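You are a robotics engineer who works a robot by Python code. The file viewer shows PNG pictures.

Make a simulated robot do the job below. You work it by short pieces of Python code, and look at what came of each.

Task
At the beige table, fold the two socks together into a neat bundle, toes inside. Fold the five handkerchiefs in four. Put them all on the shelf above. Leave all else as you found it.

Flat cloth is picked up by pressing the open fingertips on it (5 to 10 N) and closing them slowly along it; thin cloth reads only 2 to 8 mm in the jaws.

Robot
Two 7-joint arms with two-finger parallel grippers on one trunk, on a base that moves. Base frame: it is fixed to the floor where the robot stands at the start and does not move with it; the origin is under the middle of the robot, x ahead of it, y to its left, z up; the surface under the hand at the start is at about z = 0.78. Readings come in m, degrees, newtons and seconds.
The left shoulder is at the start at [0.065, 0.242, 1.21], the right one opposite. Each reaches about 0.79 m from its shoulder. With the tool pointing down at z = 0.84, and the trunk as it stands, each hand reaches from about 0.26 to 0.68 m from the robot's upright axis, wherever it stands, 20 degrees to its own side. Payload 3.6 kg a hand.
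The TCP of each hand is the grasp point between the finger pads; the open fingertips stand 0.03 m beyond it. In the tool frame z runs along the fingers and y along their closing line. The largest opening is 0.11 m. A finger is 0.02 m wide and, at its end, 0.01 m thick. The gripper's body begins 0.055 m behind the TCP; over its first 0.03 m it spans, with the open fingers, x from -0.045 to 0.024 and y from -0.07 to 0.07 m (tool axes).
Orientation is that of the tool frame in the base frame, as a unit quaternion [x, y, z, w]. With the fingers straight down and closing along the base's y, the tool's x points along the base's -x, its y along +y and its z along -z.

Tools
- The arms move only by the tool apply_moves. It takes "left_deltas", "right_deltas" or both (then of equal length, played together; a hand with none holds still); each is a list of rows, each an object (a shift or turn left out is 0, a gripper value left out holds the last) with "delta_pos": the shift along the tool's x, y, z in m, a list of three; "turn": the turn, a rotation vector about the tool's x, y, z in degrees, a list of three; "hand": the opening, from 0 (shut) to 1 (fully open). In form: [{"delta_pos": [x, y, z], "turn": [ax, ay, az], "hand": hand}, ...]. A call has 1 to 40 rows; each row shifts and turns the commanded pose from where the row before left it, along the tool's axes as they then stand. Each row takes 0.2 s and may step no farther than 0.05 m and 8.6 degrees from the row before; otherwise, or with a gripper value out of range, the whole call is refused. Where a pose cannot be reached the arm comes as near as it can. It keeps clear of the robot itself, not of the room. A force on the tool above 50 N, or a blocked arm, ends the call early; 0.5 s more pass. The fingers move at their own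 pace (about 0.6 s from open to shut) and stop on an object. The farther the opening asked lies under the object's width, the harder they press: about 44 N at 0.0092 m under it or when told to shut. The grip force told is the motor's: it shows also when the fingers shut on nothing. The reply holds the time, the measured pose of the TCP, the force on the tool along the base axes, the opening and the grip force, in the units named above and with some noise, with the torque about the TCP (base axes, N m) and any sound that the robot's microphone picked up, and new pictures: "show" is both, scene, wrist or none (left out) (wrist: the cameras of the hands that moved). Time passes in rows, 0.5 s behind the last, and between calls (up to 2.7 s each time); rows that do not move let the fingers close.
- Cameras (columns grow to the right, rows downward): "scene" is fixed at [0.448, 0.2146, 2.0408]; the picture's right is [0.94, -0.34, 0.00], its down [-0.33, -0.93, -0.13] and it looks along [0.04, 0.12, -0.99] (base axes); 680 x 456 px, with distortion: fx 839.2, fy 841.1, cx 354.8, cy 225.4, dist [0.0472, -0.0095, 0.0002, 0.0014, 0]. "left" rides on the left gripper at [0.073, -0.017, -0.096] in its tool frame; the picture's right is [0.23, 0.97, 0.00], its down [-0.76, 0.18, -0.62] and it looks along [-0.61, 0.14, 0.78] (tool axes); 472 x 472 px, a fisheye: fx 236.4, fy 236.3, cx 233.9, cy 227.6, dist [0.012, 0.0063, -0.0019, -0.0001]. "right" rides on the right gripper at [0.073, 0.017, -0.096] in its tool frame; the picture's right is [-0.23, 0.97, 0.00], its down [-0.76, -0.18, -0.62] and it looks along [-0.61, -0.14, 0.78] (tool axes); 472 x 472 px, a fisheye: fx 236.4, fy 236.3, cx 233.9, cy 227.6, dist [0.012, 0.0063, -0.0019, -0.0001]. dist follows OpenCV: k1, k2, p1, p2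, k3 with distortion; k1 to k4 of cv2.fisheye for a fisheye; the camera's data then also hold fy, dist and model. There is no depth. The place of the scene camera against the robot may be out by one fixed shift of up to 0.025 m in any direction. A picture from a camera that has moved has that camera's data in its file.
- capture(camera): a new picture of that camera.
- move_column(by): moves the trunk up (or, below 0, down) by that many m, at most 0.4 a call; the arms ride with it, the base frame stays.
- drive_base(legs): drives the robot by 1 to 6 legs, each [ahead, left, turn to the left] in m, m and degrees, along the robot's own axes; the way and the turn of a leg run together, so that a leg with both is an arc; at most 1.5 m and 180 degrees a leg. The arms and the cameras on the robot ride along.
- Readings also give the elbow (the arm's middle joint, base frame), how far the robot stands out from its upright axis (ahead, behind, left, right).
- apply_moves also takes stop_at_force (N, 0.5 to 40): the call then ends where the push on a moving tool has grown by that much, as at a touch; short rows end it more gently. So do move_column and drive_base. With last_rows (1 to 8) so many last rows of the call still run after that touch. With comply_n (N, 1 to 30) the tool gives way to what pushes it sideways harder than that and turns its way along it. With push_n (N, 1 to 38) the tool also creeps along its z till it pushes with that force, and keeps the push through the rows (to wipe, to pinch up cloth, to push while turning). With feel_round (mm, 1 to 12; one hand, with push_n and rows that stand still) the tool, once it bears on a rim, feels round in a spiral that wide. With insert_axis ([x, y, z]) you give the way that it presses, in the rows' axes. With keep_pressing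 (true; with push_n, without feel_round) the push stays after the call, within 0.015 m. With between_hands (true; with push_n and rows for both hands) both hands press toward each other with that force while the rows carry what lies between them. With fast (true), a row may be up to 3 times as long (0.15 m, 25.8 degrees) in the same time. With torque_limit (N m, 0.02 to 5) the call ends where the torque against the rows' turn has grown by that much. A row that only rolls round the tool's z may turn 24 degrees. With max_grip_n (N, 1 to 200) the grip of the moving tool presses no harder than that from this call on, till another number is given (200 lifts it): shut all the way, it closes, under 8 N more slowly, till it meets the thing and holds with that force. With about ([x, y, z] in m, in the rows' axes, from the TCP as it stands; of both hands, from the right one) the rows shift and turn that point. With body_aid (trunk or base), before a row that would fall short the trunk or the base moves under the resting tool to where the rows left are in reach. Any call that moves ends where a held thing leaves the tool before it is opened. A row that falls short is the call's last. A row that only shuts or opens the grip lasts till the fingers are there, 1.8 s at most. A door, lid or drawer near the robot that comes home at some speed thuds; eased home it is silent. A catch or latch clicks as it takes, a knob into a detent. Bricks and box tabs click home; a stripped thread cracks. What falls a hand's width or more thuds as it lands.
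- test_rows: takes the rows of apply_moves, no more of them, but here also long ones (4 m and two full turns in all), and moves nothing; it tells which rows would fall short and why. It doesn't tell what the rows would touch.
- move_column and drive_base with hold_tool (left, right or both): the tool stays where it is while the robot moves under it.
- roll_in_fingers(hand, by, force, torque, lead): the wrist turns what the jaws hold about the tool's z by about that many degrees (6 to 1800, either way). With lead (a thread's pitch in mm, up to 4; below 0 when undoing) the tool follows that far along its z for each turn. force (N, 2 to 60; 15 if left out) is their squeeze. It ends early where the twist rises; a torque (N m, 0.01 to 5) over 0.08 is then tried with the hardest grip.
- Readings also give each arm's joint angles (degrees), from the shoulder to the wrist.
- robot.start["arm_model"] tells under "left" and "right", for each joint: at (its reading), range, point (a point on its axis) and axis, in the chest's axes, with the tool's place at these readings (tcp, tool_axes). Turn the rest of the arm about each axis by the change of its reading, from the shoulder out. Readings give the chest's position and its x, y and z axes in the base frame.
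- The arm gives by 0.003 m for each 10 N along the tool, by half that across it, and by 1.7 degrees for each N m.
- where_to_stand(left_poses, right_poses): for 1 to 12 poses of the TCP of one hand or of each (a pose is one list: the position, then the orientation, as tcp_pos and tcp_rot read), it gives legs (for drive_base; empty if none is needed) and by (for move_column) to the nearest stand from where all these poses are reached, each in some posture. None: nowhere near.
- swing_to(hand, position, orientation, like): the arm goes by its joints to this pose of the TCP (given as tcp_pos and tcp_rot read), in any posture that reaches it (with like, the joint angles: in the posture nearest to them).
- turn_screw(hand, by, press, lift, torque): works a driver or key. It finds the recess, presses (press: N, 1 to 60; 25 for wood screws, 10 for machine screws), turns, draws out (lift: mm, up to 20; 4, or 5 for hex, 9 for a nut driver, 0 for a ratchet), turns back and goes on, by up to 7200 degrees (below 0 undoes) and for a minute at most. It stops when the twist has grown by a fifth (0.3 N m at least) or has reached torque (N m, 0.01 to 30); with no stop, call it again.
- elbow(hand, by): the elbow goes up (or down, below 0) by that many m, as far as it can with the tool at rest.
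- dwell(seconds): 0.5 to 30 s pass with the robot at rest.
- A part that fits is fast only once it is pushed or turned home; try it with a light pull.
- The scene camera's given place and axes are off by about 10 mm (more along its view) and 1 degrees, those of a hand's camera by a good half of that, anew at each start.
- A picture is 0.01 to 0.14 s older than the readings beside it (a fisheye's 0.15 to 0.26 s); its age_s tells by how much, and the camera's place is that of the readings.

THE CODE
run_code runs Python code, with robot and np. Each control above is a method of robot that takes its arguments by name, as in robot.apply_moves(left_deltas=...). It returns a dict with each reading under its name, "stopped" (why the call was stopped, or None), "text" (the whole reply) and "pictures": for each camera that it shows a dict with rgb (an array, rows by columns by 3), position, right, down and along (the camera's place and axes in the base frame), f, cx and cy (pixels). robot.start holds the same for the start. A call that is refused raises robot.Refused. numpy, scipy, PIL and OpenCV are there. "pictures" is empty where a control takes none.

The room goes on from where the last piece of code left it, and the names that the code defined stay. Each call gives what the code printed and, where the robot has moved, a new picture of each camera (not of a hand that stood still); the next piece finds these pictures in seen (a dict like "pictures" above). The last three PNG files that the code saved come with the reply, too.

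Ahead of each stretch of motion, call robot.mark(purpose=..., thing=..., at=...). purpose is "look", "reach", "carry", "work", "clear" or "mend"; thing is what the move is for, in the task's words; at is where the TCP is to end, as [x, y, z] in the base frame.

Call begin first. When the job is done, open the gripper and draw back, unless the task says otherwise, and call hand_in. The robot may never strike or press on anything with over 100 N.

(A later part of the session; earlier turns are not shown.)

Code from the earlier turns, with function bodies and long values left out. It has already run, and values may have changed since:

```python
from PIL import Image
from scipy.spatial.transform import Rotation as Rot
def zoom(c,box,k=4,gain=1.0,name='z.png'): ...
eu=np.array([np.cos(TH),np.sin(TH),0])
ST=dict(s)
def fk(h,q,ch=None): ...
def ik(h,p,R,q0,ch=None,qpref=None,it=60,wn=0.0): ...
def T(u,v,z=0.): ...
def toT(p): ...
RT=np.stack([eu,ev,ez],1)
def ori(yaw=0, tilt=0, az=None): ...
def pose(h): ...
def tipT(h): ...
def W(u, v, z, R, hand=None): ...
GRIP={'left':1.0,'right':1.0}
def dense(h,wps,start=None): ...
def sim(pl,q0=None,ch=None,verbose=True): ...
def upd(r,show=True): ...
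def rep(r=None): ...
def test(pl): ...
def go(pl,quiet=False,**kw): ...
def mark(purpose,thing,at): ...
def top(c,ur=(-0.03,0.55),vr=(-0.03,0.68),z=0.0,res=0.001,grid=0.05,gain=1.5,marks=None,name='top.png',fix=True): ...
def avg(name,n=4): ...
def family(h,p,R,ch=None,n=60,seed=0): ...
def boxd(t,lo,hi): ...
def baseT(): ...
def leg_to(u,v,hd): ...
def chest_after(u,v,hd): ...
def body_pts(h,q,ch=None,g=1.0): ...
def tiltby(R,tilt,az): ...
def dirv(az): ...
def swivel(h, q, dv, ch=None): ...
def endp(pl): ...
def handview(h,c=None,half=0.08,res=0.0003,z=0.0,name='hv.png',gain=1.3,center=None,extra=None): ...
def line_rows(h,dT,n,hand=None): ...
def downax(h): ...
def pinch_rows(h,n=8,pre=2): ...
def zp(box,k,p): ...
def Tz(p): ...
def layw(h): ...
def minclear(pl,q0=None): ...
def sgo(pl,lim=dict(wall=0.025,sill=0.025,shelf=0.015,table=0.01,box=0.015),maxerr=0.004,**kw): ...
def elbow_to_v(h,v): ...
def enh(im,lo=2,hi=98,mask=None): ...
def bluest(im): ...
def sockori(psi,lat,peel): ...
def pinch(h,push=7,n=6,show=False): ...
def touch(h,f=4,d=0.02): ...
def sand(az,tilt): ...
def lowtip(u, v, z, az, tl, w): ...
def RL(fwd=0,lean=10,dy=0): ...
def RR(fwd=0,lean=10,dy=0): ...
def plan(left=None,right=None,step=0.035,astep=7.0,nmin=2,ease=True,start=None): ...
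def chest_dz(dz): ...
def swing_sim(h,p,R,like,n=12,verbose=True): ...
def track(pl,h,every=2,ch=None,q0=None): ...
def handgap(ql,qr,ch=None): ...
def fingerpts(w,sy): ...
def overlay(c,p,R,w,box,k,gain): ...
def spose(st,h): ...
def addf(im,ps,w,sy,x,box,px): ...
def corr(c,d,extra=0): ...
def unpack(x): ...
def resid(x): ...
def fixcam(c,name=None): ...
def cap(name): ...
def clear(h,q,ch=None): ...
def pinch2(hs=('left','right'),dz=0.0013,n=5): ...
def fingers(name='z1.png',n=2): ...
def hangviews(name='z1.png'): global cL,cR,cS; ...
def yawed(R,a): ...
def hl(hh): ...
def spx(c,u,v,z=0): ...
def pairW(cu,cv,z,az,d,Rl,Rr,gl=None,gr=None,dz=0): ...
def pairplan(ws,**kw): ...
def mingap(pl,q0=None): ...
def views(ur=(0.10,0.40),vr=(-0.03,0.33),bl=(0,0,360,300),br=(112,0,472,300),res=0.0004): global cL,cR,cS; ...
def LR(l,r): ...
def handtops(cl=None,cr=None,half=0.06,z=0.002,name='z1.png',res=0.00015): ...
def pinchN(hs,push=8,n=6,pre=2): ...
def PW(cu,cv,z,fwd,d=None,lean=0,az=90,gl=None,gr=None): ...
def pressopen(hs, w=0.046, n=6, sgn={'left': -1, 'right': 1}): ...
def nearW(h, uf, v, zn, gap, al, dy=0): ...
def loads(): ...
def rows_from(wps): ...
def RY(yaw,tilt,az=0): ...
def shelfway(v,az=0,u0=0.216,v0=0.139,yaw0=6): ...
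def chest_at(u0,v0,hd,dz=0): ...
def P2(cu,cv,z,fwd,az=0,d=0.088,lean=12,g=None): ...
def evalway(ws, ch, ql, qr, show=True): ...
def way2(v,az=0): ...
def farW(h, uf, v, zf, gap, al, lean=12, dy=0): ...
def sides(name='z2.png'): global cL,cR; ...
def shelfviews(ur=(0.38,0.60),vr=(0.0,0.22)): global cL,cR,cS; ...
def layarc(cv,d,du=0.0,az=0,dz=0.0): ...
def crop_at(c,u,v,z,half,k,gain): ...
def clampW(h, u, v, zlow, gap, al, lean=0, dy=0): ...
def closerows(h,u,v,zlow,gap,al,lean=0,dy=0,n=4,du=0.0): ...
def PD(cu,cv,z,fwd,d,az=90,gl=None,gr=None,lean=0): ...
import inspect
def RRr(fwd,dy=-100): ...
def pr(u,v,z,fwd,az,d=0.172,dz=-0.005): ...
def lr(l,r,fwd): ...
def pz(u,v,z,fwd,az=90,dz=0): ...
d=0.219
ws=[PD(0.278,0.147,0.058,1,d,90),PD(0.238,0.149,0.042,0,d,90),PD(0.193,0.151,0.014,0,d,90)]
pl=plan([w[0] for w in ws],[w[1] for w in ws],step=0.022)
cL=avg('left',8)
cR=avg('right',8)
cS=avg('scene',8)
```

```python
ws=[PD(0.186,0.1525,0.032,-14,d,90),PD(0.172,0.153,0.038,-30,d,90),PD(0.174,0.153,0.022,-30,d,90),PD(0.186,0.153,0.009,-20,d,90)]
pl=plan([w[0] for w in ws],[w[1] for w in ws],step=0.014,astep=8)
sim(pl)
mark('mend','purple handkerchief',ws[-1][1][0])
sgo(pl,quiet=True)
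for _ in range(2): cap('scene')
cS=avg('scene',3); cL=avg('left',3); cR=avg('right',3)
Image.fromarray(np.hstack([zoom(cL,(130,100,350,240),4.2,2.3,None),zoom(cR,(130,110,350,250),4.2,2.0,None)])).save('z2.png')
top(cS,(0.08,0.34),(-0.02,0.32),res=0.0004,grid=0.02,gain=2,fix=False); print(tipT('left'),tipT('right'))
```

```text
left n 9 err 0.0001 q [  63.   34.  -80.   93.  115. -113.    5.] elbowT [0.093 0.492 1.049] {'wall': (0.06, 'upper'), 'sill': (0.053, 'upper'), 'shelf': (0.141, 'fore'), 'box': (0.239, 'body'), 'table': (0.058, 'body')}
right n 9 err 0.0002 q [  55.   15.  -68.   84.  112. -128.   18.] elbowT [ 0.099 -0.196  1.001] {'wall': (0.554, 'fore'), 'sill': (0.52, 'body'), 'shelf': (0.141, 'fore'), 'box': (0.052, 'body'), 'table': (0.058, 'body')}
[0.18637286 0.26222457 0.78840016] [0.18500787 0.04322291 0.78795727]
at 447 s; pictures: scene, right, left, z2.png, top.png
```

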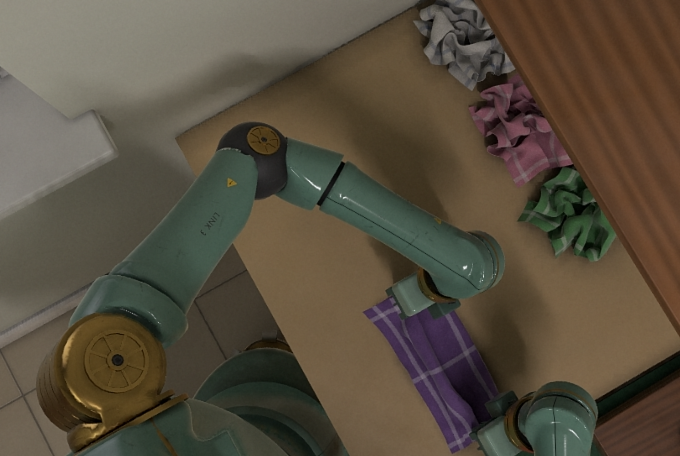

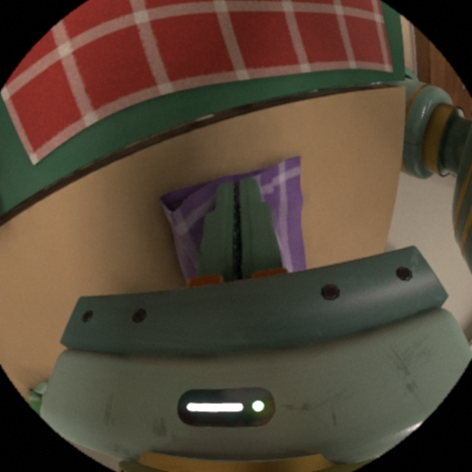

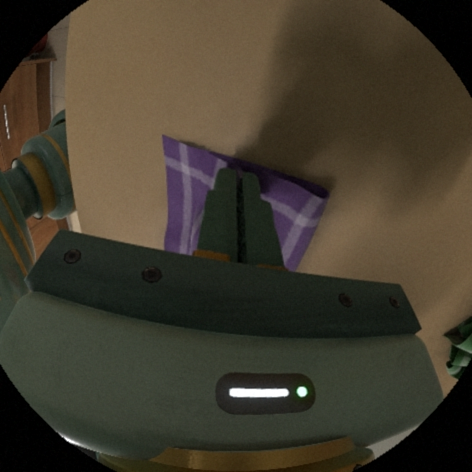

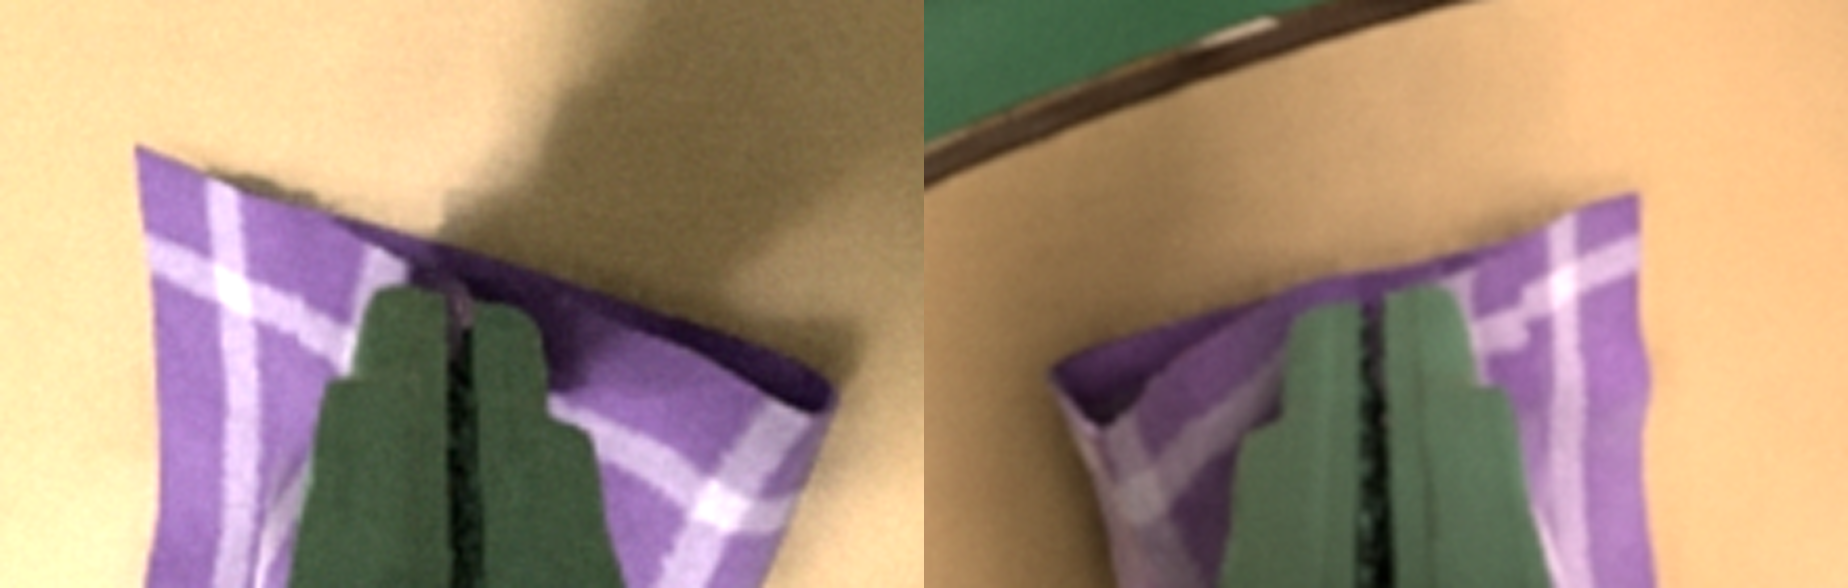

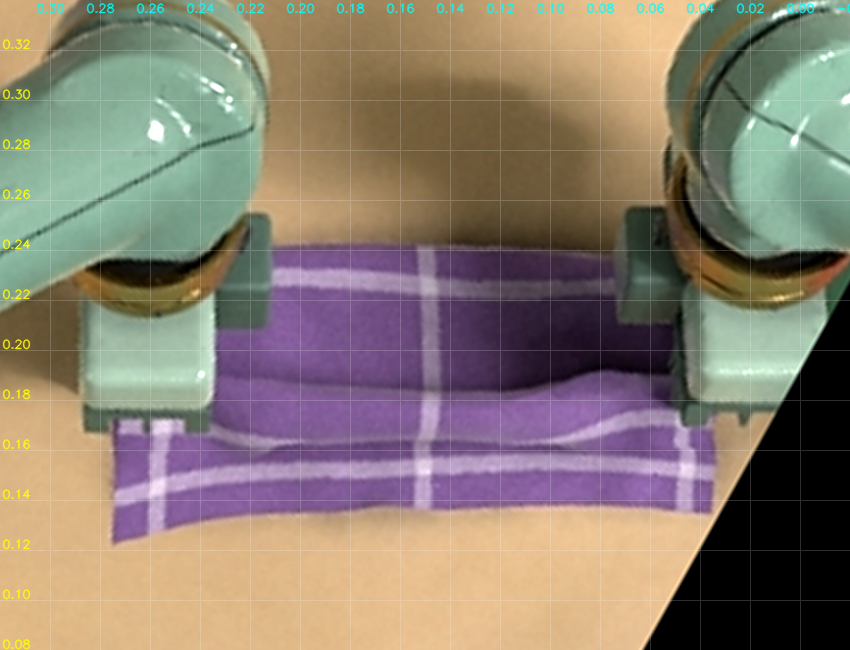

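```python
wl=[W(0.187,0.2625,0.0055,RL(-8,0,0)),W(0.186,0.2625,0.0022,RL(0,0,0))]; wr=[W(0.189,0.0435,0.0045,RR(-8,0,0)),W(0.191,0.0435,0.0008,RR(0,0,0))]
pl=plan(wl,wr,step=0.006,astep=7,nmin=4)
mark('work','purple handkerchief',wl[-1][0])
sgo(pl,quiet=True); print(tipT('left'),tipT('right'),ST['left_force'],ST['right_force'])
def pressopen2(hs,w0,w1,n=4):
    kw={}
    for h in hs:
        a=w0[h] if isinstance(w0,dict) else w0; b=w1[h] if isinstance(w1,dict) else w1
        R=pose(h)[1]; s=np.sign(R[:,1]@eu); d=-(b-a)/2/n
        kw[h+'_deltas']=[{'delta_pos':[0,float(s*d),0],'hand':float((a+(b-a)*(i+1)/n)/0.11)} for i in range(n)]; GRIP[h]=b/0.11
    r=upd(robot.apply_moves(**kw),False)
    for h in hs: print(h,'tip',Tz(pose(h)[0]+0.03*pose(h)[1][:,2]).round(4),'w',ST[h+'_width'],'F',ST[h+'_force'])
    return r
if 1.5<ST['left_force'][2]<9 and 1.5<ST['right_force'][2]<9:
    pressopen2(['left','right'],0.0015,0.026,n=4)
cS=avg('scene',3); cL=avg('left',3); cR=avg('right',3)
handtops((0.18,0.25),(0.18,0.05),half=0.08,res=0.0002)
top(cS,(0.08,0.34),(-0.02,0.32),res=0.0004,grid=0.02,gain=2,fix=False);
```

```text
[0.18608416 0.26265851 0.7842006 ] [0.19134223 0.04377044 0.7826    ] [-0.3, -0.7, 2.9] [0.3, 0.2, 2.4]
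left tip [0.1735 0.2625 0.004 ] w 0.0256 F [0.6, 0.4, 3.2]
right tip [0.1799 0.044  0.0024] w 0.0259 F [0.7, -0.3, 3.6]
at 450 s; pictures: scene, right, left, z1.png, top.png
```

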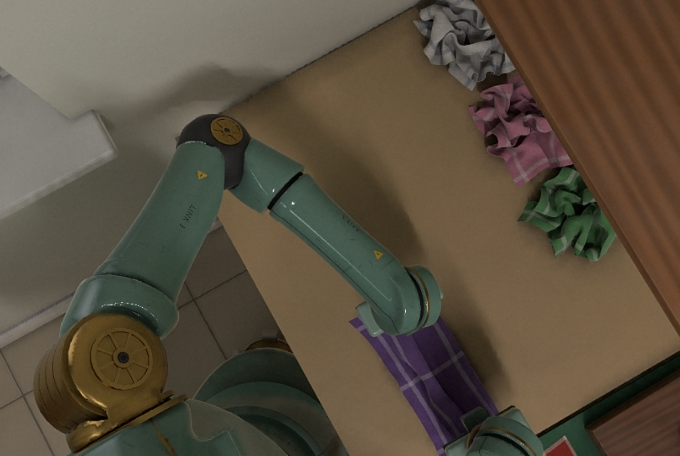

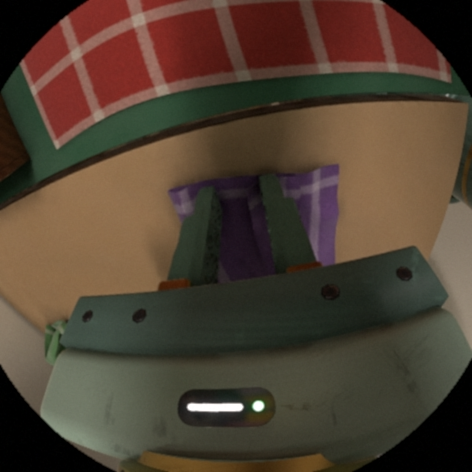

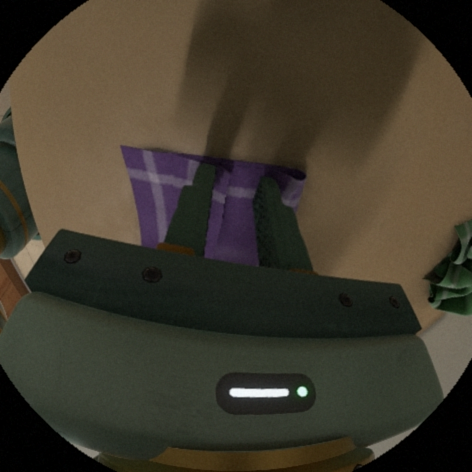

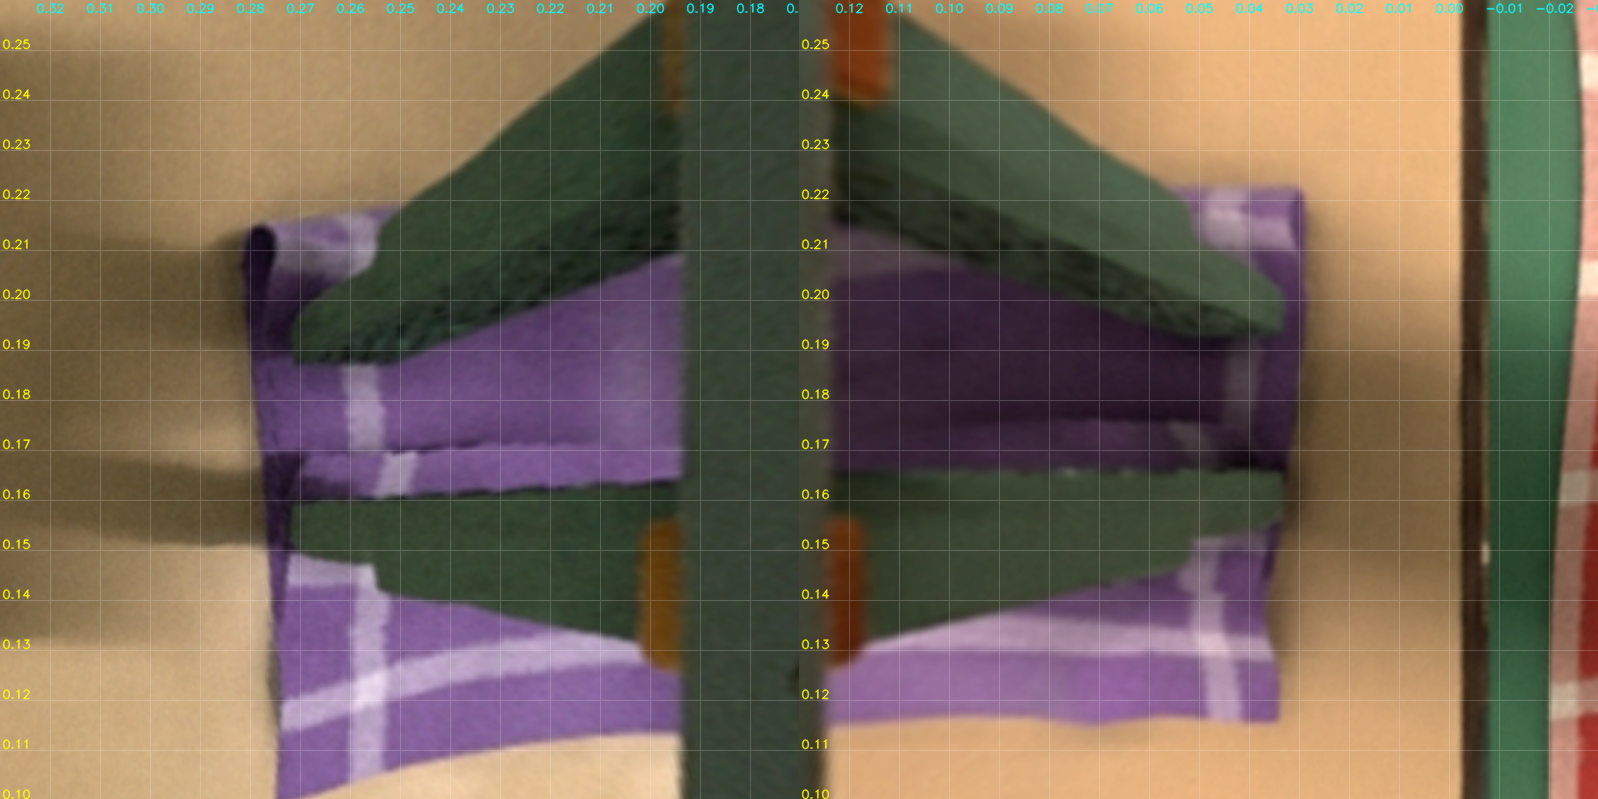

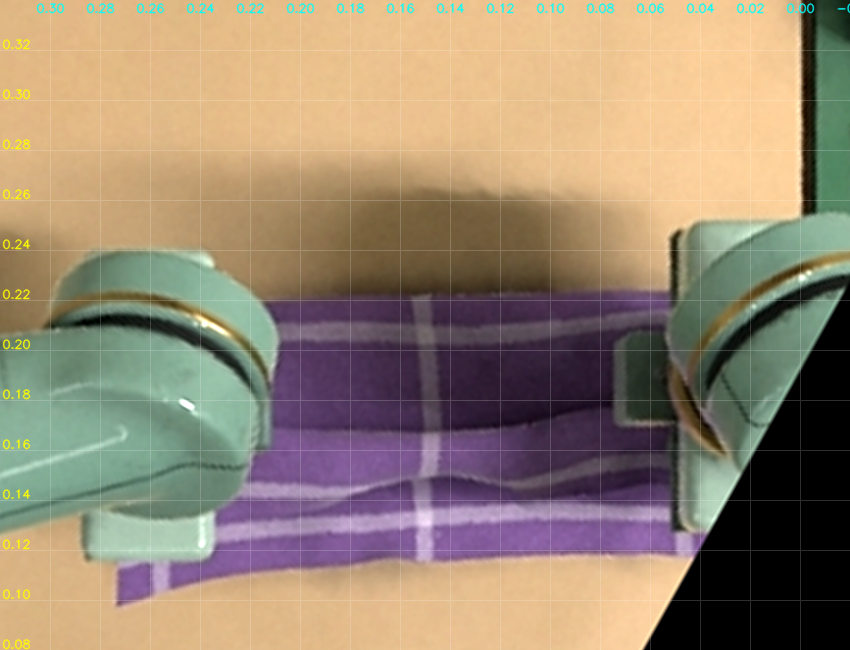

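```python
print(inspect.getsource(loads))
print([k for k in ST])
r=upd(robot.dwell(seconds=0.6),False)
for h in ('left','right'): print(h,ST[h+'_force'],ST[h+'_torque'])
print(loads())
```

```text
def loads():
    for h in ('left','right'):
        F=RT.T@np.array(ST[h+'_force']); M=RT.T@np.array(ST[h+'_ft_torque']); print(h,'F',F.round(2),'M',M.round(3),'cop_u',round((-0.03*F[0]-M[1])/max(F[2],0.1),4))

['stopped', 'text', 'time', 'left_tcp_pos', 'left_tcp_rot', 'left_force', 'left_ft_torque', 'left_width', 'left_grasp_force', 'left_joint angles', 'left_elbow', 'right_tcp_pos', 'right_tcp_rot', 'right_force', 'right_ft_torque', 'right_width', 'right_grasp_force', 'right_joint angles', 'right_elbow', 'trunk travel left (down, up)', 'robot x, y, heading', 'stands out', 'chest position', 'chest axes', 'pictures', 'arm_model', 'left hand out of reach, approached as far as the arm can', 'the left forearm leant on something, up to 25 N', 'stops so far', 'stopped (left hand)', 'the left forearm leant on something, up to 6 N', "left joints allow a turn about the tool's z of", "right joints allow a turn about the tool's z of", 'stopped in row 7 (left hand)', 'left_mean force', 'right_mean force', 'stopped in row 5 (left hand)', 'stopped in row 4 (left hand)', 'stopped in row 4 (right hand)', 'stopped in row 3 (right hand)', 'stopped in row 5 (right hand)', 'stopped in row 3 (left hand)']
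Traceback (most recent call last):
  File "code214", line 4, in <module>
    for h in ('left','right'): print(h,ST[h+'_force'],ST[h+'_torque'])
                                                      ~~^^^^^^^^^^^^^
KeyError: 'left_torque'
at 450 s; pictures: scene
```

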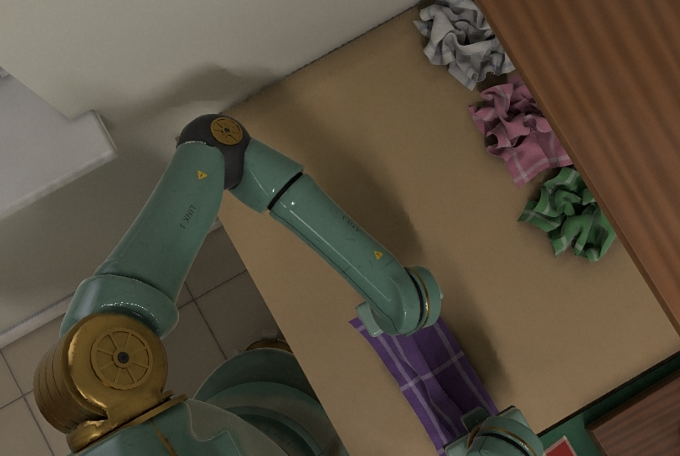

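```python
loads(); print(r['text'])
for h in ('left','right'):
    p,R=pose(h); print(h,(RT.T@R).round(4))
cL=avg('left',8); cR=avg('right',8)
Image.fromarray(np.hstack([zoom(cL,(110,130,320,220),4.5,2.4,None),zoom(cR,(150,140,360,230),4.5,2.1,None)])).save('z2.png')
```

```text
left F [0.68 0.39 3.2 ] M [-0.042  0.048  0.   ] cop_u -0.0213
right F [ 0.44 -0.38  3.8 ] M [ 0.021  0.006 -0.01 ] cop_u -0.0052
time: 450.4
left_tcp_pos: [0.5329, 0.2341, 0.814]
left_tcp_rot: [0.643, 0.766, 0.005, 0.004]
left_force: [0.6, 0.5, 3.2]
left_mean force: [0.8, 0.52, 3.25]
left_ft_torque: [-0.05, 0.04, 0.0]
left_width: 0.0256
left_grasp_force: 0.0
left_joint angles: [56.1, 41.0, -79.1, 114.6, 87.3, -105.0, 14.7]
left_elbow: [0.373, 0.474, 1.0358]
right_tcp_pos: [0.5768, 0.0199, 0.8124]
right_tcp_rot: [0.765, -0.644, 0.0, -0.001]
right_force: [0.5, -0.3, 3.8]
right_mean force: [0.64, -0.3, 3.8]
right_ft_torque: [0.02, 0.01, -0.01]
right_width: 0.0259
right_grasp_force: 0.0
right_joint angles: [49.1, 20.6, -70.5, 104.1, 87.8, -121.5, 23.9]
right_elbow: [0.5149, -0.263, 0.981]
trunk travel left (down, up): [-0.316, 0.447]
robot x, y, heading: [0.1869, 0.0106, 9.8]
stands out: [0.44, 0.32, 0.49, 0.39]
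chest position: [0.2359, 0.0197, 1.2031]
chest axes: [[0.9764, 0.1697, -0.1334], [-0.1712, 0.9852, 0.0], [0.1314, 0.0228, 0.9911]]
stops so far: 1
left [[-3.100e-03  9.999e-01  1.280e-02]
 [ 1.000e+00  3.100e-03  3.000e-04]
 [ 3.000e-04  1.280e-02 -9.999e-01]]
right [[ 3.0e-04 -1.0e+00  1.5e-03]
 [-1.0e+00 -3.0e-04  1.3e-03]
 [-1.3e-03 -1.5e-03 -1.0e+00]]
at 450 s; pictures: z2.png
```

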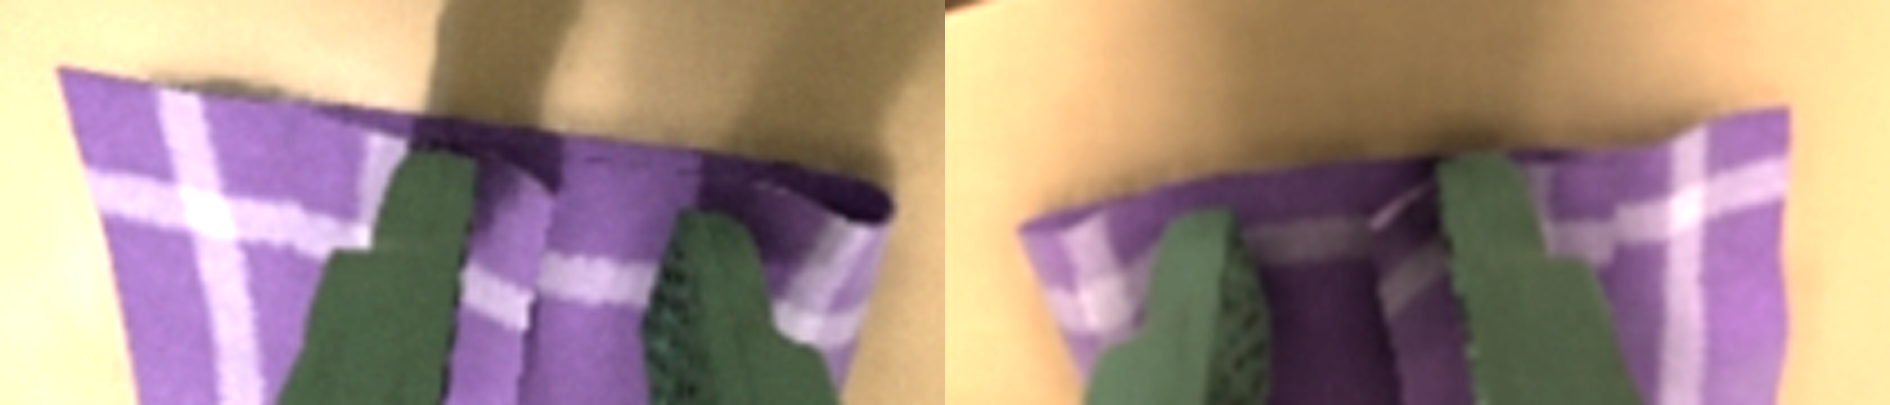

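```python
CMD={'left':dict(uf=0.1875,v=0.2625,zf=0.0022,zn=0.0022,gap=0.0288),'right':dict(uf=0.193,v=0.0438,zf=0.0008,zn=0.0008,gap=0.0288)}
def fpose(h,c):
    sp=c['gap']+0.01; al=np.degrees(np.arctan2(c['zf']-c['zn'],sp))
    R=(RL if h=='left' else RR)(al,0,c.get('dy',0)); e=dirv(c.get('dy',0))
    cc=np.array([c['uf'],c['v']])-e*c['gap']/2
    return W(cc[0],cc[1],(c['zf']+c['zn'])/2,R,max(c['gap']-0.0028,0)/0.11)
def fstep(new,n=2,show=True):
    kw={}
    for h,ch in new.items():
        a=dict(CMD[h]); b=dict(a,**ch); rows=[]; p0,R0,_=fpose(h,a)
        for i in range(n):
            c={k:a[k]+(b[k]-a[k])*(i+1)/n for k in a}; p,R,g=fpose(h,c)
            row={'delta_pos':[float(x) for x in R0.T@(p-p0)],'turn':[float(x) for x in np.degrees(Rot.from_matrix(R0.T@R).as_rotvec())]}
            if abs(b['gap']-a['gap'])>1e-6: row['hand']=float(g); GRIP[h]=g
            rows.append(row); p0,R0=p,R
        kw[h+'_deltas']=rows; CMD[h]=b
    r=upd(robot.apply_moves(**kw),False)
    if r['stopped']: print('STOP',r['stopped'])
    if show:
        loads()
        for h in new: print(h,Tz(pose(h)[0]+0.03*pose(h)[1][:,2]).round(4),'tilt',round(np.degrees(np.arcsin(pose(h)[1][:,2]@eu)),2),'w',ST[h+'_width'])
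    return r
```

```text
at 450 s; pictures: none, as the robot has not moved
```

```python
mark('mend','purple handkerchief',pose('left')[0])
fstep({'left':dict(zn=0.0016,zf=0.0002),'right':dict(zn=0.0001,zf=-0.0007)},n=2)
```

```text
left F [ 0.39 -0.68  5.4 ] M [ 0.059 -0.071  0.   ] cop_u 0.011
right F [0.  0.  4.6] M [ 0.015  0.028 -0.01 ] cop_u -0.0061
left [0.1733 0.2624 0.0037] tilt -1.55 w 0.0257
right [0.1792 0.0437 0.002 ] tilt -1.14 w 0.0259
at 451 s; pictures: scene
```

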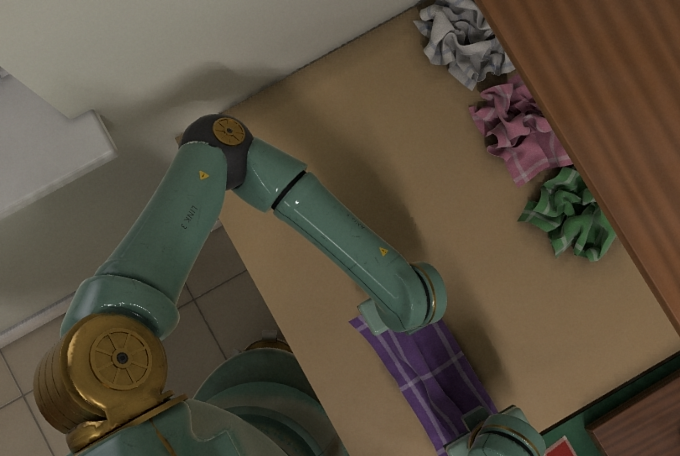

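```python
fstep({'right':dict(zn=0.0001,zf=-0.0016)},n=1)
```

```text
left F [0.43 0.13 5.5 ] M [-0.012 -0.069  0.   ] cop_u 0.0102
right F [-0.99 -1.05  7.5 ] M [-0.024 -0.138 -0.03 ] cop_u 0.0224
right [0.1792 0.0438 0.0021] tilt -2.2 w 0.0259
at 452 s; pictures: scene
```

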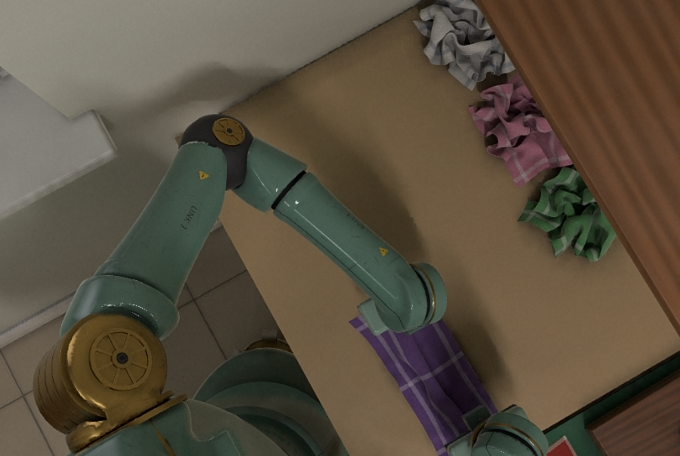

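```python
fstep({'left':dict(gap=0.043,zn=0.0007),'right':dict(gap=0.043,zn=-0.0009,zf=-0.0014)},n=3)
def look2(cl=(0.16,0.25),cr=(0.16,0.05),half=0.08,sc=((0.06,0.30),(-0.02,0.32))):
    global cS,cL,cR
    cap('scene'); cS=avg('scene',3); cL=avg('left',3); cR=avg('right',3)
    handtops(cl,cr,half=half,res=0.0002*half/0.08)
    top(cS,*sc,res=0.0004,grid=0.02,gain=2,fix=False)
look2()
```

```text
left F [ 0.88 -0.76  5.9 ] M [-0.049  0.009  0.   ] cop_u -0.0059
right F [1.68 0.32 5.8 ] M [0.051 0.001 0.   ] cop_u -0.0089
left [0.1669 0.2625 0.0031] tilt 0.32 w 0.0397
right [0.1726 0.0434 0.0017] tilt -0.09 w 0.0398
at 453 s; pictures: scene, right, left, z1.png, top.png
```

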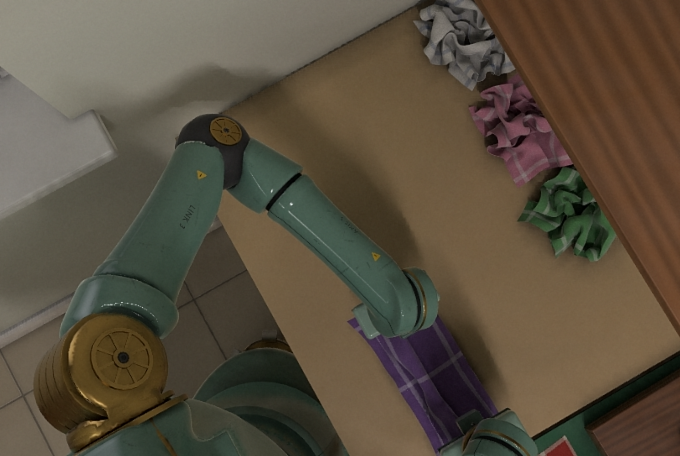

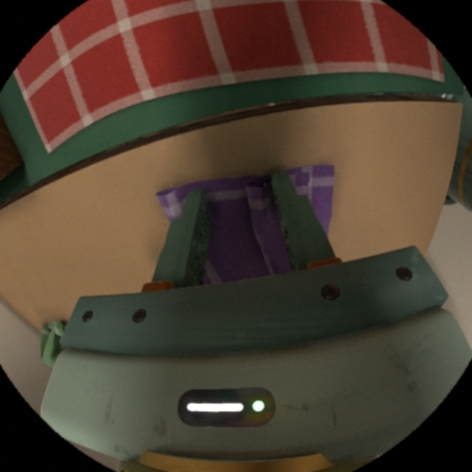

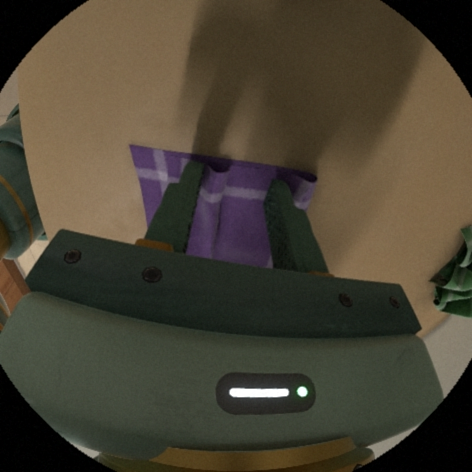

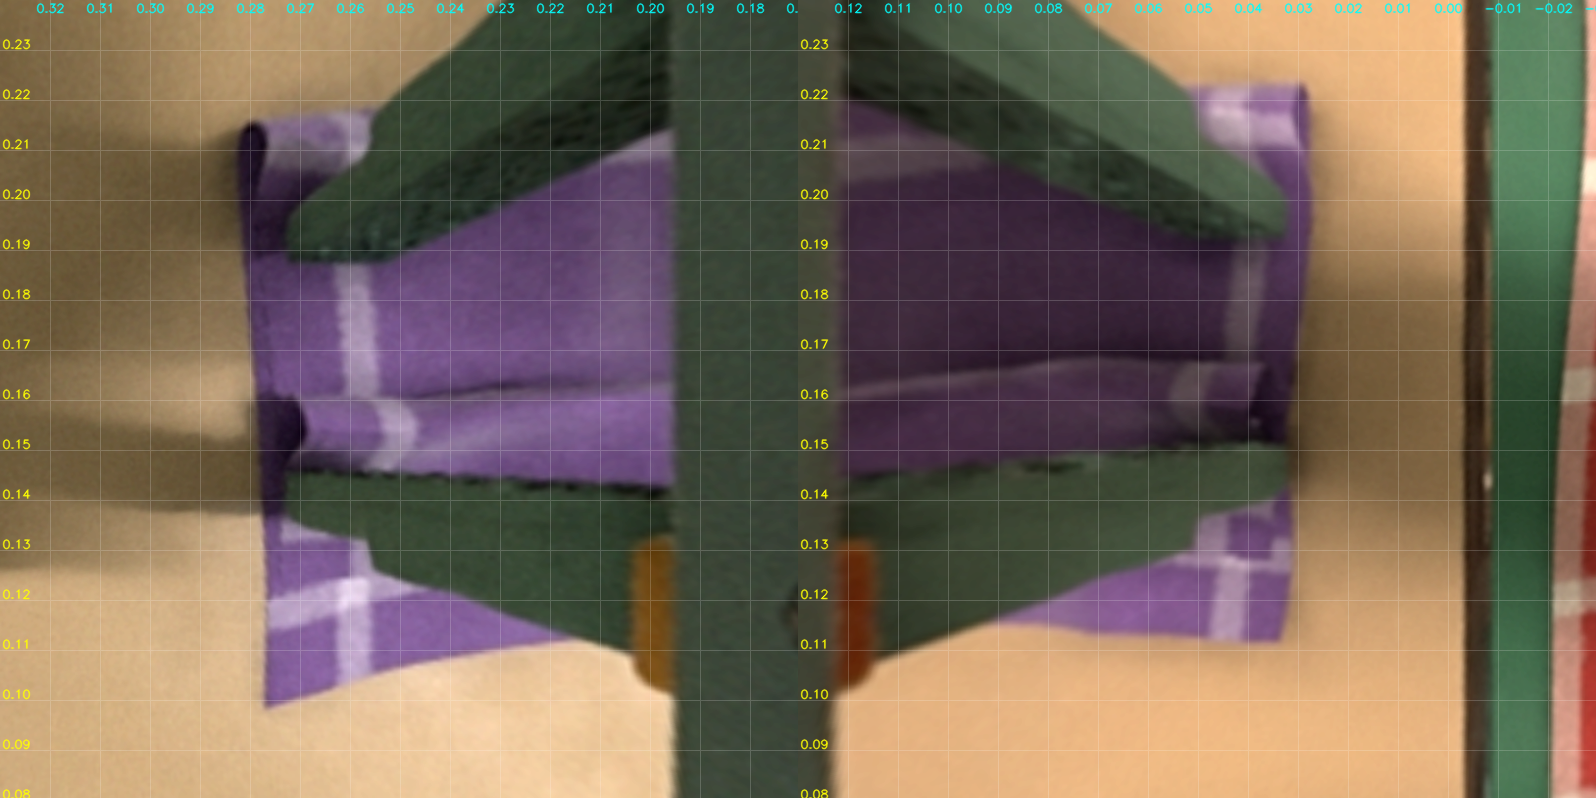

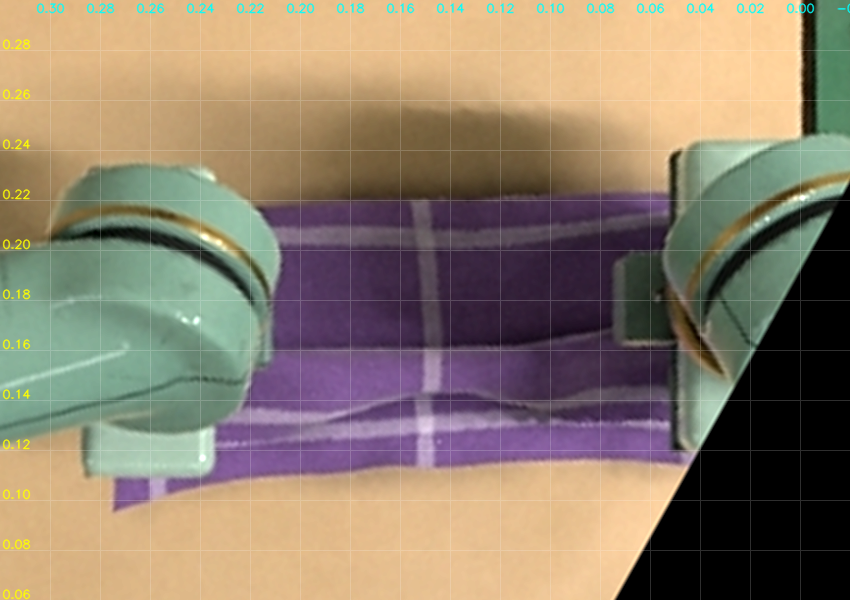

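```python
fstep({'left':dict(gap=0.064,zn=0.0009,zf=0.0),'right':dict(gap=0.060,zn=-0.0005,zf=-0.0016)},n=4)
look2()
```

```text
left F [ 0.9  -0.05  5.4 ] M [ 0.006 -0.143 -0.01 ] cop_u 0.0215
right F [0.78 0.98 6.  ] M [ 0.049 -0.069  0.   ] cop_u 0.0077
left [0.1567 0.2625 0.0029] tilt 0.1 w 0.0614
right [0.1637 0.0434 0.0017] tilt -0.24 w 0.0549
at 455 s; pictures: scene, right, left, z1.png, top.png
```

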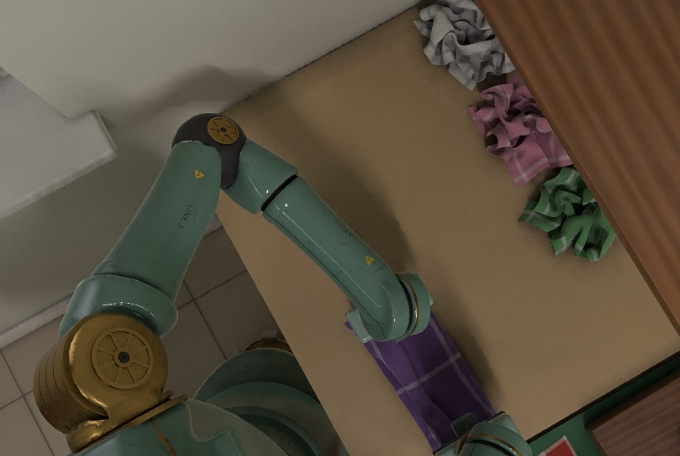

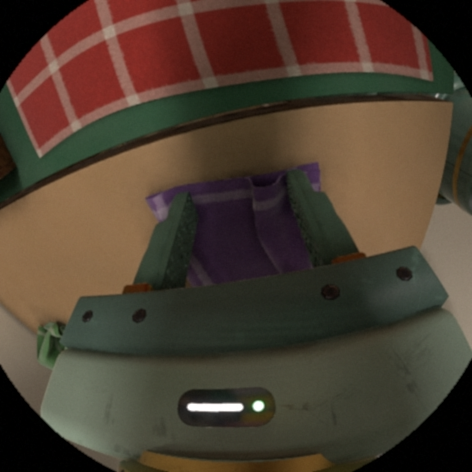

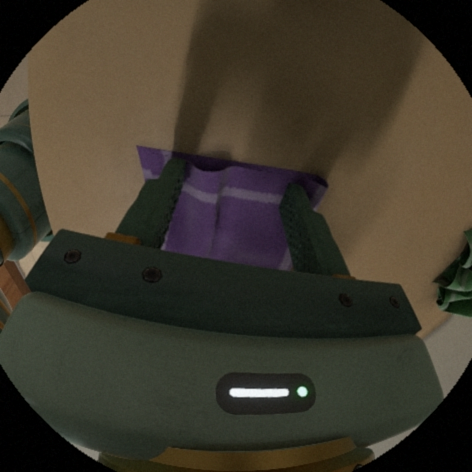

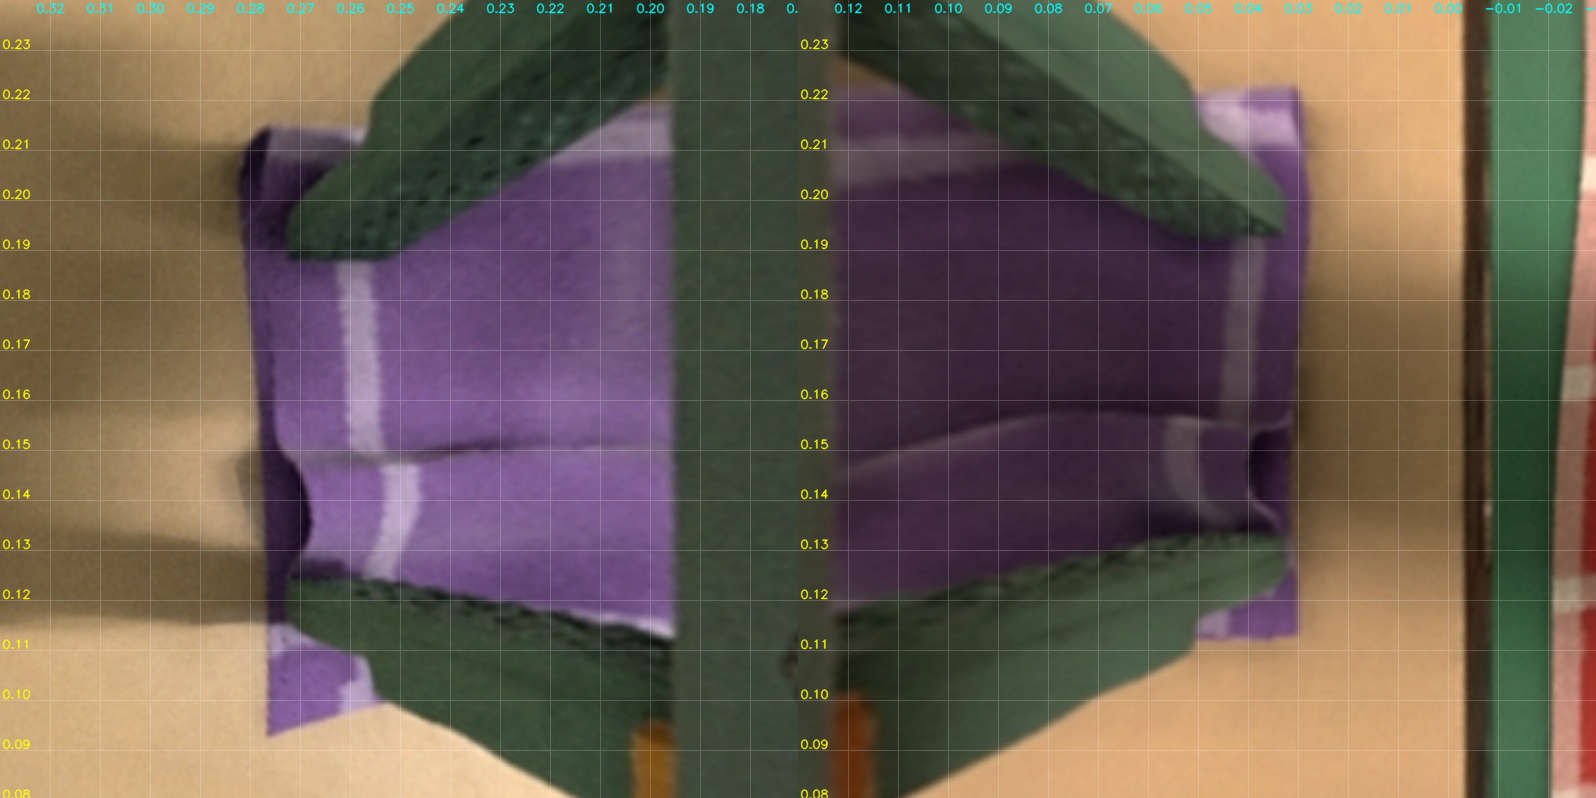

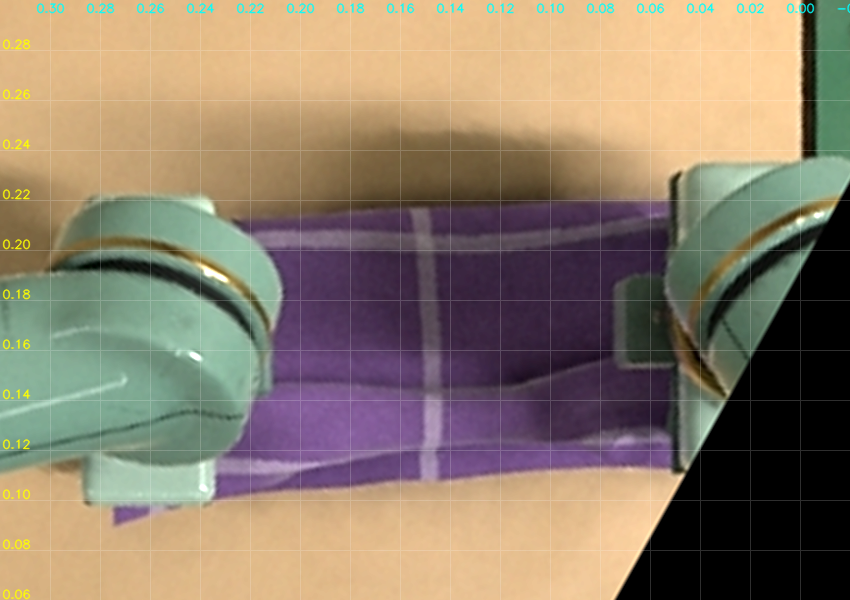

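```python
fstep({'left':dict(gap=0.080,uf=0.1955,zn=0.0004,zf=0.0),'right':dict(gap=0.076,uf=0.205,zn=-0.0009,zf=-0.0014)},n=4)
look2()
```

```text
left F [-0.22 -0.67  6.  ] M [ 0.013 -0.043  0.06 ] cop_u 0.0082
right F [-1.04 -0.13  6.2 ] M [ 0.069 -0.073  0.   ] cop_u 0.0167
left [0.156  0.2629 0.003 ] tilt 0.26 w 0.0768
right [0.1673 0.0442 0.0017] tilt -0.24 w 0.0734
at 457 s; pictures: scene, right, left, z1.png, top.png
```

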